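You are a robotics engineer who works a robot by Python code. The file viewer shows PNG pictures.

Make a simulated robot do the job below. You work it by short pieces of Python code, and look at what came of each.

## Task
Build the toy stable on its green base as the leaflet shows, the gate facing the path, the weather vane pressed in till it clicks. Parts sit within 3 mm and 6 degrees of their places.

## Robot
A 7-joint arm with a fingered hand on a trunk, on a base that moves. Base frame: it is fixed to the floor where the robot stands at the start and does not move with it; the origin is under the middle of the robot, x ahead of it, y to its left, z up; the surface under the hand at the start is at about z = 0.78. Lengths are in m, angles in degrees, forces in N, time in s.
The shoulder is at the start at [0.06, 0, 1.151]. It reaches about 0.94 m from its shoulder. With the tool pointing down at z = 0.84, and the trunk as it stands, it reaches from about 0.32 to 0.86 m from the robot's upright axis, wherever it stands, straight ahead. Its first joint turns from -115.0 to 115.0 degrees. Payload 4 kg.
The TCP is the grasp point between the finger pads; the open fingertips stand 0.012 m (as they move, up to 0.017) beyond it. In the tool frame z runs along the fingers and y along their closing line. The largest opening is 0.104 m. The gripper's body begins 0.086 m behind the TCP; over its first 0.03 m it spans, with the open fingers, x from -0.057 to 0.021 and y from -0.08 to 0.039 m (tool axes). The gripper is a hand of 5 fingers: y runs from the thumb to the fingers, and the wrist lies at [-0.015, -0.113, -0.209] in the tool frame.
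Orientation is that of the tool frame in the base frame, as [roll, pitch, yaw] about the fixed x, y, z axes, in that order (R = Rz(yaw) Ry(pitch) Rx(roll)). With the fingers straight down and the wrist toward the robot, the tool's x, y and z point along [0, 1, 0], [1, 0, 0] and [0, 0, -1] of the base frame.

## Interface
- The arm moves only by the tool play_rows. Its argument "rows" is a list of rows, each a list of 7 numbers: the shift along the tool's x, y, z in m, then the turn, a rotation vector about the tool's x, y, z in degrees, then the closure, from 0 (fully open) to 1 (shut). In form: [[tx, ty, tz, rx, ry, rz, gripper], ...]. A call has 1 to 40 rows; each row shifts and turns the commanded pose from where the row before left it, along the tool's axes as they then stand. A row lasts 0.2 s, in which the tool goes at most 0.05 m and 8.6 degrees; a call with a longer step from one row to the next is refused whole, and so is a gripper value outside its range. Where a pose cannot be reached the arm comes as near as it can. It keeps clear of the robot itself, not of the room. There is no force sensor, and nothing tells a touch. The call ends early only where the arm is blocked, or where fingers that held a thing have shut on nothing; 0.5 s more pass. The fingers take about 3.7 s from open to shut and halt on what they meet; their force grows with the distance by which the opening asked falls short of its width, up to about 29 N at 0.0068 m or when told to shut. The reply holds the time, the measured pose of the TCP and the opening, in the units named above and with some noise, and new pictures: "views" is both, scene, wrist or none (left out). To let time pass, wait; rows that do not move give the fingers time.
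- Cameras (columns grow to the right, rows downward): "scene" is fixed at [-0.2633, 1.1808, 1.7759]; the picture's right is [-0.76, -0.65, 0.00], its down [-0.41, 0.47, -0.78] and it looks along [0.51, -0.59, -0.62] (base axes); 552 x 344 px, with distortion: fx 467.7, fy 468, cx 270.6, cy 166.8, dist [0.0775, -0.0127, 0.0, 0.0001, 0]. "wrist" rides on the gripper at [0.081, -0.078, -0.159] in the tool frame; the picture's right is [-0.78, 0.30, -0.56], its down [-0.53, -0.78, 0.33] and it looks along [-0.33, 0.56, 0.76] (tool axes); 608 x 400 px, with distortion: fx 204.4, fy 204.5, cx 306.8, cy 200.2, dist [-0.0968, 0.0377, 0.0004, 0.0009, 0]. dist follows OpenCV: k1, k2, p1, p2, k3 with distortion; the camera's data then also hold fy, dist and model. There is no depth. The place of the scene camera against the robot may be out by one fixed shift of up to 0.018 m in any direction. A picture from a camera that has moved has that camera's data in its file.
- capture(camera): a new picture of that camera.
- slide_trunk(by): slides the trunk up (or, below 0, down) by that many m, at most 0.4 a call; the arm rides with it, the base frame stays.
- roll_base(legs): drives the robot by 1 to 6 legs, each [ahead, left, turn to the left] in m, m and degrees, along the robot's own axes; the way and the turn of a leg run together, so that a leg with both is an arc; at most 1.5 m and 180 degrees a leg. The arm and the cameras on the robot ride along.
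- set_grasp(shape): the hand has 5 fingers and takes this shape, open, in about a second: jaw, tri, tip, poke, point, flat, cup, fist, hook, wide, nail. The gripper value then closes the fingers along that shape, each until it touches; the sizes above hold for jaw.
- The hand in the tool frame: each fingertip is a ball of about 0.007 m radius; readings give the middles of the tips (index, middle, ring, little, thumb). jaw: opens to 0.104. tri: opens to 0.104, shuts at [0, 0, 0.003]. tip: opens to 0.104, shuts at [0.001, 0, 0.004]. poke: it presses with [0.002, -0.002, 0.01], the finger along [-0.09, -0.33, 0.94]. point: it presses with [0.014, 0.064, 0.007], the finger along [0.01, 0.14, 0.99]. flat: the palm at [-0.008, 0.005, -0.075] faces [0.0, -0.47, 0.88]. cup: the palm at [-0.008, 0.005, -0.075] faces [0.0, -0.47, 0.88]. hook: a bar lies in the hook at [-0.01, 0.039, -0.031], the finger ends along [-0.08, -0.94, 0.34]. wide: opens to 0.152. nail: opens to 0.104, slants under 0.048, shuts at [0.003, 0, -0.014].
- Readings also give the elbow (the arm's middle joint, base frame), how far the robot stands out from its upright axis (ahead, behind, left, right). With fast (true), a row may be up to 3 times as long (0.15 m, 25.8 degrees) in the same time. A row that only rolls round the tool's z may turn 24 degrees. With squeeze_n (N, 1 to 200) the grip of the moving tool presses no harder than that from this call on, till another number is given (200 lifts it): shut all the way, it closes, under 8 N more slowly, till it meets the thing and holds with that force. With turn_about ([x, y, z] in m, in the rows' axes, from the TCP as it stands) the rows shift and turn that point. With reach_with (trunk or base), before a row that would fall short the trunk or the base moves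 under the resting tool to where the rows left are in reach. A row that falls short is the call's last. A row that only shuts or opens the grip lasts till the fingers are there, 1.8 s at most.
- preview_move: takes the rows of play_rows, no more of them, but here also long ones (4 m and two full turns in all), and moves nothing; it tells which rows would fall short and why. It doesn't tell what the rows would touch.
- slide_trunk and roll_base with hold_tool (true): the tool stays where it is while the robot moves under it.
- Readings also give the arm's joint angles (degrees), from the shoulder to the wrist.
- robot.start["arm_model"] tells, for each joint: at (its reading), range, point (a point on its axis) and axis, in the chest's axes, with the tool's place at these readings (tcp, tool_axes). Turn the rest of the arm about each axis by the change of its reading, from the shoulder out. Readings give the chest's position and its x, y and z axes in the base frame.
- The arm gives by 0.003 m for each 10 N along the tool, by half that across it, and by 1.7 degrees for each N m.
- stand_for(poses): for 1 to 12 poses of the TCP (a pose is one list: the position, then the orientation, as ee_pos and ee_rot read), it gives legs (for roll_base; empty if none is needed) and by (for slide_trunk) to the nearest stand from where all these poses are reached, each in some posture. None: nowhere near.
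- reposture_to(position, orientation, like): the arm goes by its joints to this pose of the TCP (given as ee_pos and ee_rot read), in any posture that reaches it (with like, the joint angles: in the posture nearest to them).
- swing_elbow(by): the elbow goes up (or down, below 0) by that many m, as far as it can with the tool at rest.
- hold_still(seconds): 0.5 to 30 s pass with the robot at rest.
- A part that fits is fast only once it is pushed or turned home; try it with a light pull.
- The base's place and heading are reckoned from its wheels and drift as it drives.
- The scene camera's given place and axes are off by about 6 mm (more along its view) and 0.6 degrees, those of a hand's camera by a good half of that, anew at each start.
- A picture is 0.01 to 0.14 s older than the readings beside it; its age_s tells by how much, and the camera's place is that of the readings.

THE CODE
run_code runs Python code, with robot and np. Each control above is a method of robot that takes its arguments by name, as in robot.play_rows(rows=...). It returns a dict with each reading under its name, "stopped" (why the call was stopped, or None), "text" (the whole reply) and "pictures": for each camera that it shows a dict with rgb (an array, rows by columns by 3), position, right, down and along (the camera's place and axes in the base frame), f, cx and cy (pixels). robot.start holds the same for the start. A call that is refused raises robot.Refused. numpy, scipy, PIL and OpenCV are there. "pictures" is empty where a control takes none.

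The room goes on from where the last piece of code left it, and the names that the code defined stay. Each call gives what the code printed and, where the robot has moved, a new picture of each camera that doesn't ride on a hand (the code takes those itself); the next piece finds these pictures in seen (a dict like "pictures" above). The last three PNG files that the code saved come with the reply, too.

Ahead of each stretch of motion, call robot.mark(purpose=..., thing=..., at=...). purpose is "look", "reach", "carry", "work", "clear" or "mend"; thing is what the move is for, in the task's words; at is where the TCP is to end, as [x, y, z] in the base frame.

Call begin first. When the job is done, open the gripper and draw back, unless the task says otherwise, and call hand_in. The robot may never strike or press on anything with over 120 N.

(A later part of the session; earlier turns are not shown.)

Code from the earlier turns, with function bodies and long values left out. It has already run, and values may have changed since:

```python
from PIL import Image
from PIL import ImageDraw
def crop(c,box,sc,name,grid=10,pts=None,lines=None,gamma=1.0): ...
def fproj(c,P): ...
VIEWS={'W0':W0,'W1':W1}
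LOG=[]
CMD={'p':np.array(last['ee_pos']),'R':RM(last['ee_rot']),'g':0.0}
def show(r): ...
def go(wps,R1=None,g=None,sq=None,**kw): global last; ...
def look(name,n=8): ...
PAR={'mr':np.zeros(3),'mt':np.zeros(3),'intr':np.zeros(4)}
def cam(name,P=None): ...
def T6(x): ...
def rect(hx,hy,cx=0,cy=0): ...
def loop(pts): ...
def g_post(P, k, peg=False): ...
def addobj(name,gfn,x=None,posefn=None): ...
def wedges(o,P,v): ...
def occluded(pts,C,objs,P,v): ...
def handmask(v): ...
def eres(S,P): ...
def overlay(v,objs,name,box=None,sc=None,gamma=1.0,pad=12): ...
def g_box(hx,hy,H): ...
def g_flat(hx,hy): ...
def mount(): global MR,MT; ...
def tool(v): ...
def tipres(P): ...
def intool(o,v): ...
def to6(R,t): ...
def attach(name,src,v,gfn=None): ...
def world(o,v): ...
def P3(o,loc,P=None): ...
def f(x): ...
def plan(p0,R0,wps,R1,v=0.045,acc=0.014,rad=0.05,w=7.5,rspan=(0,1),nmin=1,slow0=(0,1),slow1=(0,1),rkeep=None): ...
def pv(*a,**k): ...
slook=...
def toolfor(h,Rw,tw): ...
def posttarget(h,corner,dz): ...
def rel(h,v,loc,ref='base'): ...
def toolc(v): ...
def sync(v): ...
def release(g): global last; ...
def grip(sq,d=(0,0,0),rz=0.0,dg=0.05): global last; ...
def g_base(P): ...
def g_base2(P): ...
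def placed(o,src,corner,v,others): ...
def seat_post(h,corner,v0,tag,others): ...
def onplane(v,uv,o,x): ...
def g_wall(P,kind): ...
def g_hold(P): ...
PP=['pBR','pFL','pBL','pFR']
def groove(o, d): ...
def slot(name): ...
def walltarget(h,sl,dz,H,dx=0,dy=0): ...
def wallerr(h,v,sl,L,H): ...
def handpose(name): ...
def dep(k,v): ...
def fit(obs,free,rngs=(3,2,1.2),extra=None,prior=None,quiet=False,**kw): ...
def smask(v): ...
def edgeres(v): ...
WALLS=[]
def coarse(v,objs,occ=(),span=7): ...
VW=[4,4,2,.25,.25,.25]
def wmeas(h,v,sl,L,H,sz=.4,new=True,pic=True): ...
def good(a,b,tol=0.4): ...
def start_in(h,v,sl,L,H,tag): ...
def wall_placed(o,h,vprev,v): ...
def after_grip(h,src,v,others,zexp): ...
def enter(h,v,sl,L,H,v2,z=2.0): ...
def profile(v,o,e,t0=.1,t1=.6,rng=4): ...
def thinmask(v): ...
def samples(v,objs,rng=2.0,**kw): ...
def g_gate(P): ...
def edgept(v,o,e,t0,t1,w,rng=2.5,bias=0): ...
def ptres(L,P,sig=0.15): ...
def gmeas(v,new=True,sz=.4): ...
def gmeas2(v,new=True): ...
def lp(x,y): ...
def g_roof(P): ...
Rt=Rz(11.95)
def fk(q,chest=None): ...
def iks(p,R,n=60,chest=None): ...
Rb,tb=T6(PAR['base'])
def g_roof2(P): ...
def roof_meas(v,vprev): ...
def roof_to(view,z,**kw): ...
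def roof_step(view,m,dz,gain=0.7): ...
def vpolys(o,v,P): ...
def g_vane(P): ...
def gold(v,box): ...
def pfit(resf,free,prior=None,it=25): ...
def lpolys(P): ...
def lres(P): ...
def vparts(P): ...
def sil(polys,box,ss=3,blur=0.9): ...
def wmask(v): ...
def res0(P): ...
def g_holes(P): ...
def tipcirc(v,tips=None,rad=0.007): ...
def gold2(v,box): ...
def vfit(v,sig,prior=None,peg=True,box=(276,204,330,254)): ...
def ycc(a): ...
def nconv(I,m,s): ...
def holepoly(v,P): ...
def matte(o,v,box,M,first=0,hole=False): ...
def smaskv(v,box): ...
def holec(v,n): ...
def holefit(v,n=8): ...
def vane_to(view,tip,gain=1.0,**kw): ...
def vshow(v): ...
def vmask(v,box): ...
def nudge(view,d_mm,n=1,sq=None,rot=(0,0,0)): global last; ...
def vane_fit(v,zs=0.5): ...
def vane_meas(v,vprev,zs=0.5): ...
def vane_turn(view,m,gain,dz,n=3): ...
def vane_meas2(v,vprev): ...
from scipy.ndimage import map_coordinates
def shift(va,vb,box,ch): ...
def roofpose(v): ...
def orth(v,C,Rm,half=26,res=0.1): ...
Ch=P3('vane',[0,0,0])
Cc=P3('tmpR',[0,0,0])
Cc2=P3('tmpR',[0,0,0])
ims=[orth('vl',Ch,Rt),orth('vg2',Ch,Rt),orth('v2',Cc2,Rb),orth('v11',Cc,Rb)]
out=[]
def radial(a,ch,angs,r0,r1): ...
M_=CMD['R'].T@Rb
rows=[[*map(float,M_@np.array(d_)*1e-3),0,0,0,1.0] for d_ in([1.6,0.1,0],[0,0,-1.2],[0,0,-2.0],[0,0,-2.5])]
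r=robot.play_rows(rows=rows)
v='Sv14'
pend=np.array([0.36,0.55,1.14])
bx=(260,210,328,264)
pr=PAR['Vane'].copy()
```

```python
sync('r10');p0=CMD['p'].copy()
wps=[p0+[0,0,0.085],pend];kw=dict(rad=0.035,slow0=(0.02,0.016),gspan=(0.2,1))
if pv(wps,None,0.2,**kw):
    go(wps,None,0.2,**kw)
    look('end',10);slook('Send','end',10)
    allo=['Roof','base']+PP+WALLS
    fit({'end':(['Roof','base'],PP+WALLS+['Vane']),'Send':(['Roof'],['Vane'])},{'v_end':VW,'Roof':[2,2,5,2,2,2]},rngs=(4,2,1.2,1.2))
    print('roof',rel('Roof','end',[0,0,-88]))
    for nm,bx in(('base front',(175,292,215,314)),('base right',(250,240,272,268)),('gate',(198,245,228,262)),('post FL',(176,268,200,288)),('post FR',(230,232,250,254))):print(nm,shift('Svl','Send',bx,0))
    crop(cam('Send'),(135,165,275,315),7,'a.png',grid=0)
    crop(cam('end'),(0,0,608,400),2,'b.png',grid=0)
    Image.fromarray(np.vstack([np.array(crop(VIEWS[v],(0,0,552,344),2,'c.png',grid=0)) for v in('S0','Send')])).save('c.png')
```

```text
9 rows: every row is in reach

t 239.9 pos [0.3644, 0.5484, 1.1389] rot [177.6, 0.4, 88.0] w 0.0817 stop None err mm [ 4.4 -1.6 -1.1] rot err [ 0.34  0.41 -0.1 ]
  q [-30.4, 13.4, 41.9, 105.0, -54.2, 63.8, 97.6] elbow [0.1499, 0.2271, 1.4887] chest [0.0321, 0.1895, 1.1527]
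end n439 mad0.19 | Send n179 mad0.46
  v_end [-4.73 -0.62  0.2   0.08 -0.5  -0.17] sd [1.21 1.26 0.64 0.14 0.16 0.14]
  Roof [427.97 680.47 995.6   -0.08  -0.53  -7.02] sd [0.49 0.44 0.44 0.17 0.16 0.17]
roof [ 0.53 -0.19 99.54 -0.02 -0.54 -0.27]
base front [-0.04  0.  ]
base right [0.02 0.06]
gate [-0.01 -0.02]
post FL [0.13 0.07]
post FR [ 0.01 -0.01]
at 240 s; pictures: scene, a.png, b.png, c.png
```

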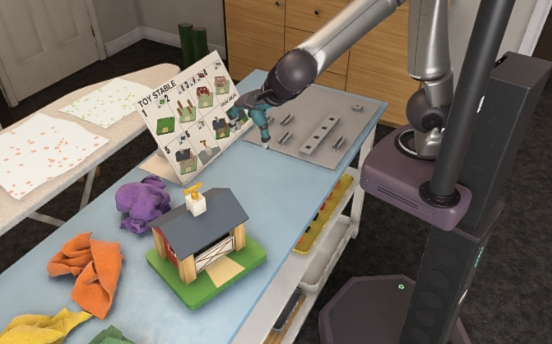

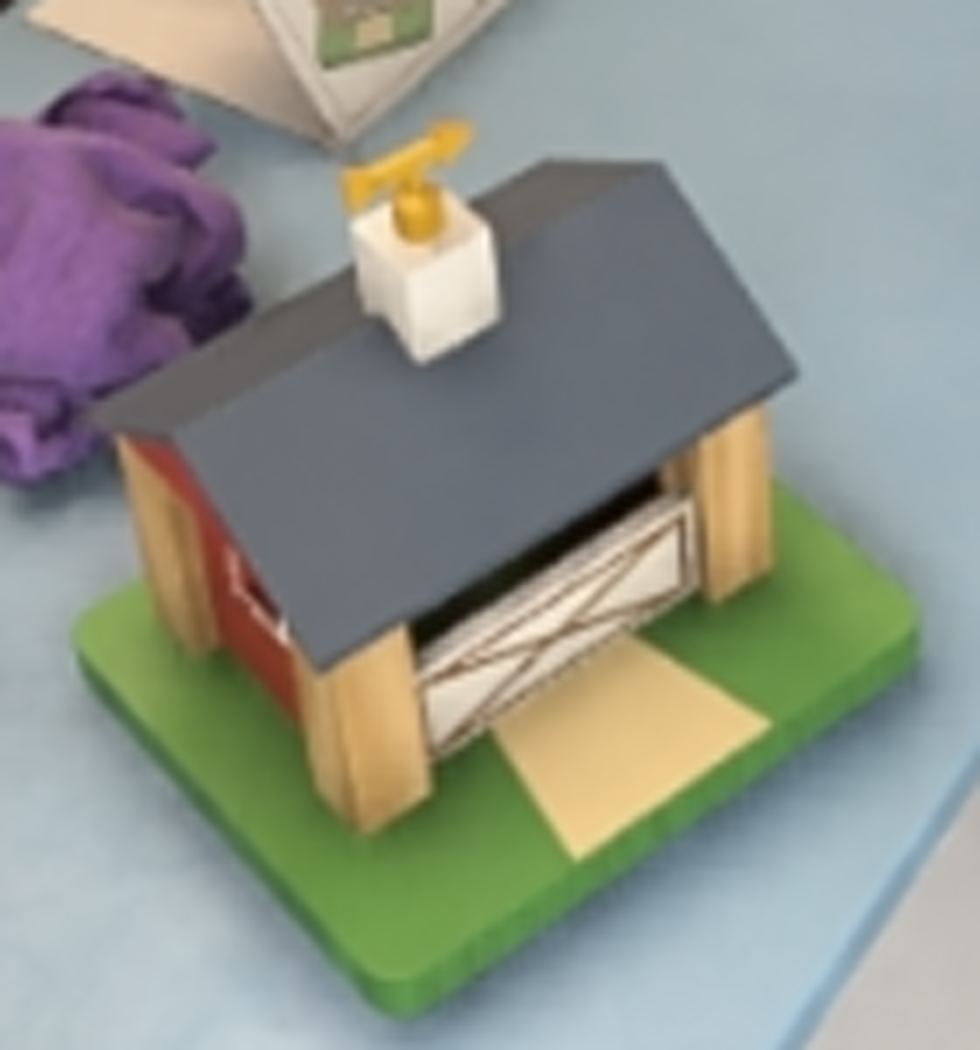

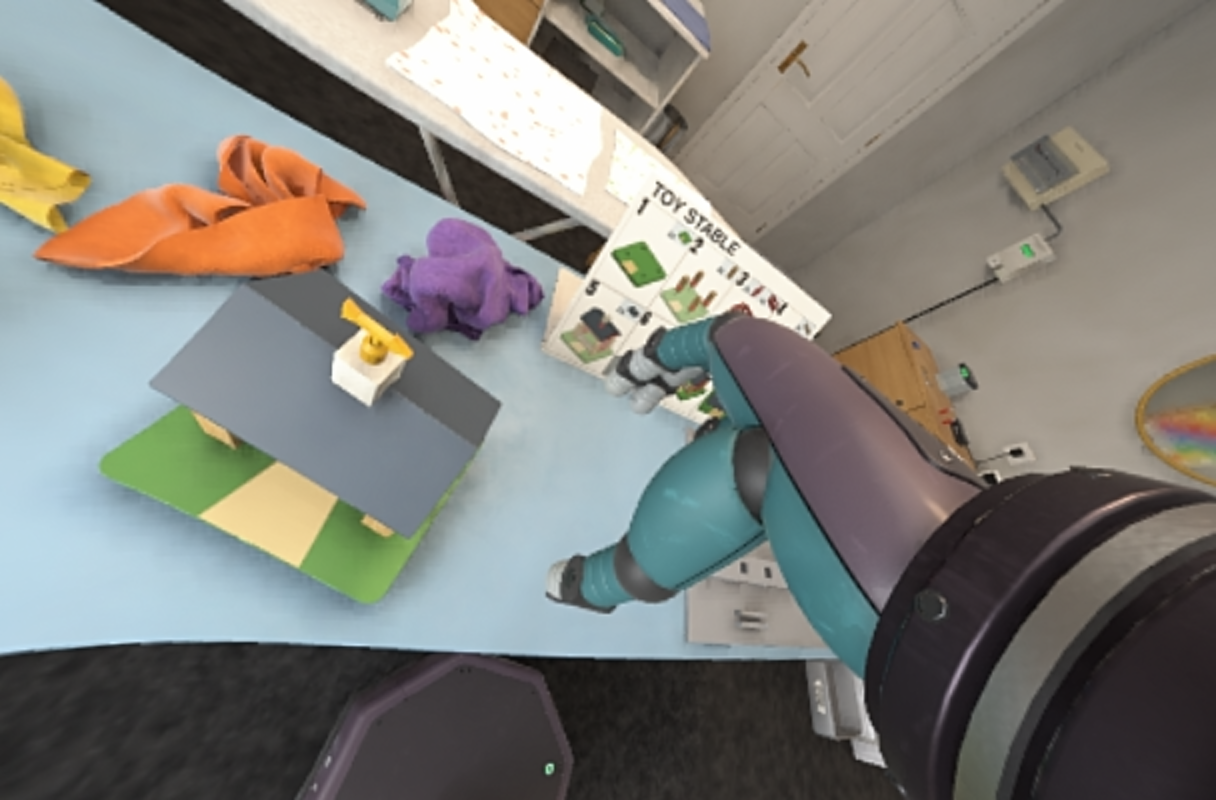

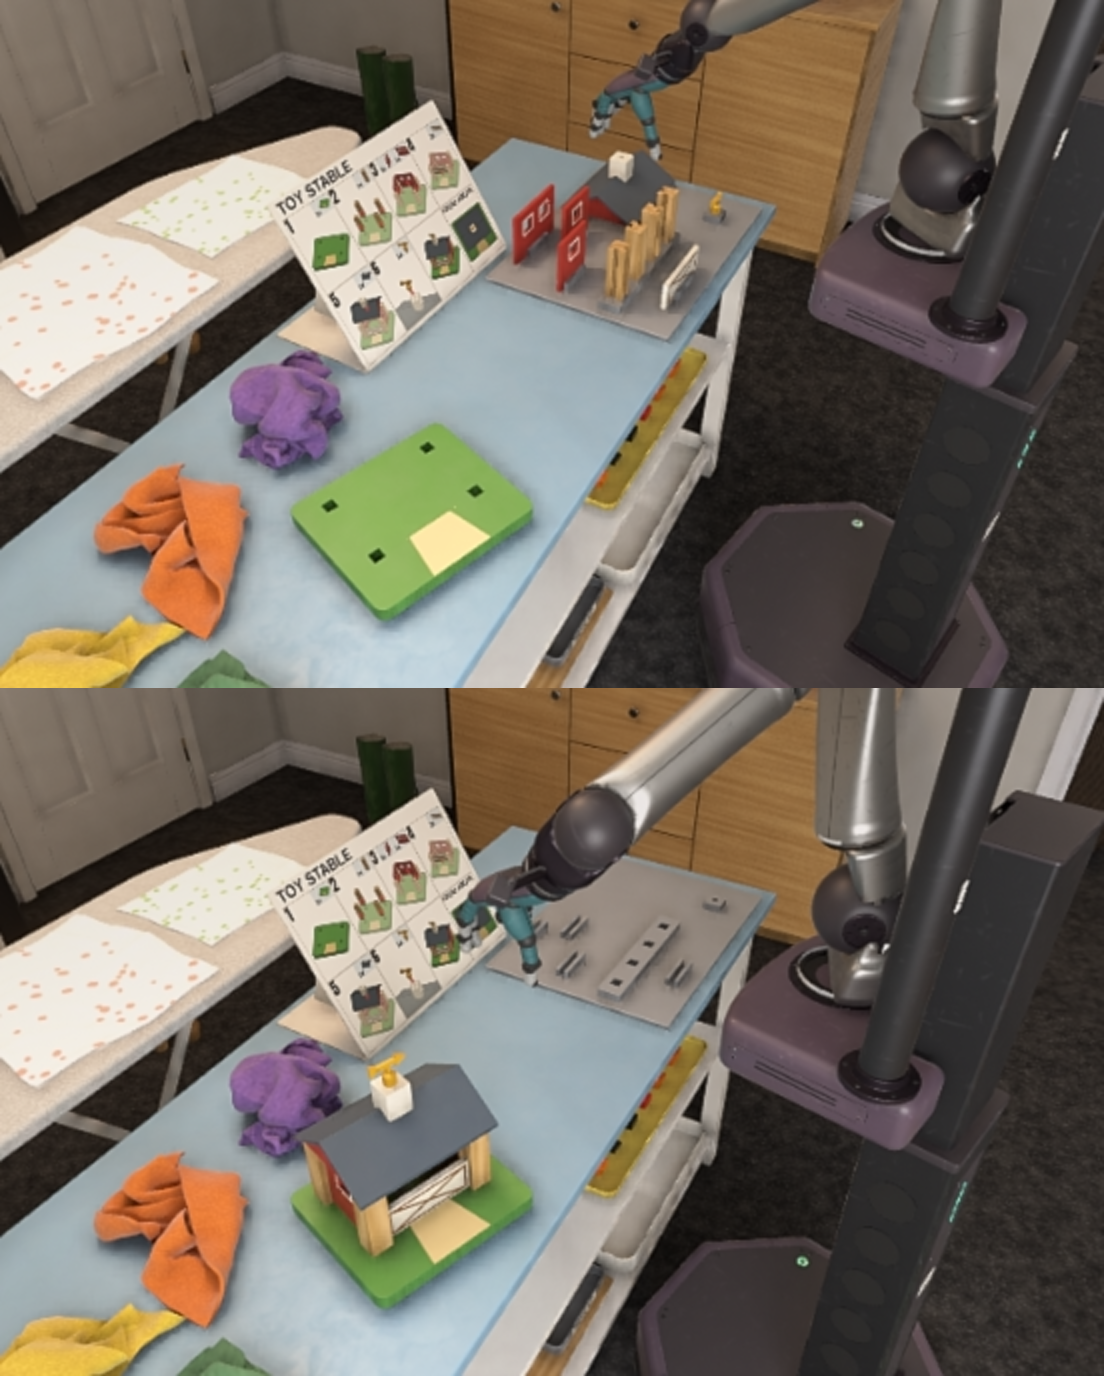

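Request:
hand_in()

```text
Handed in.
```

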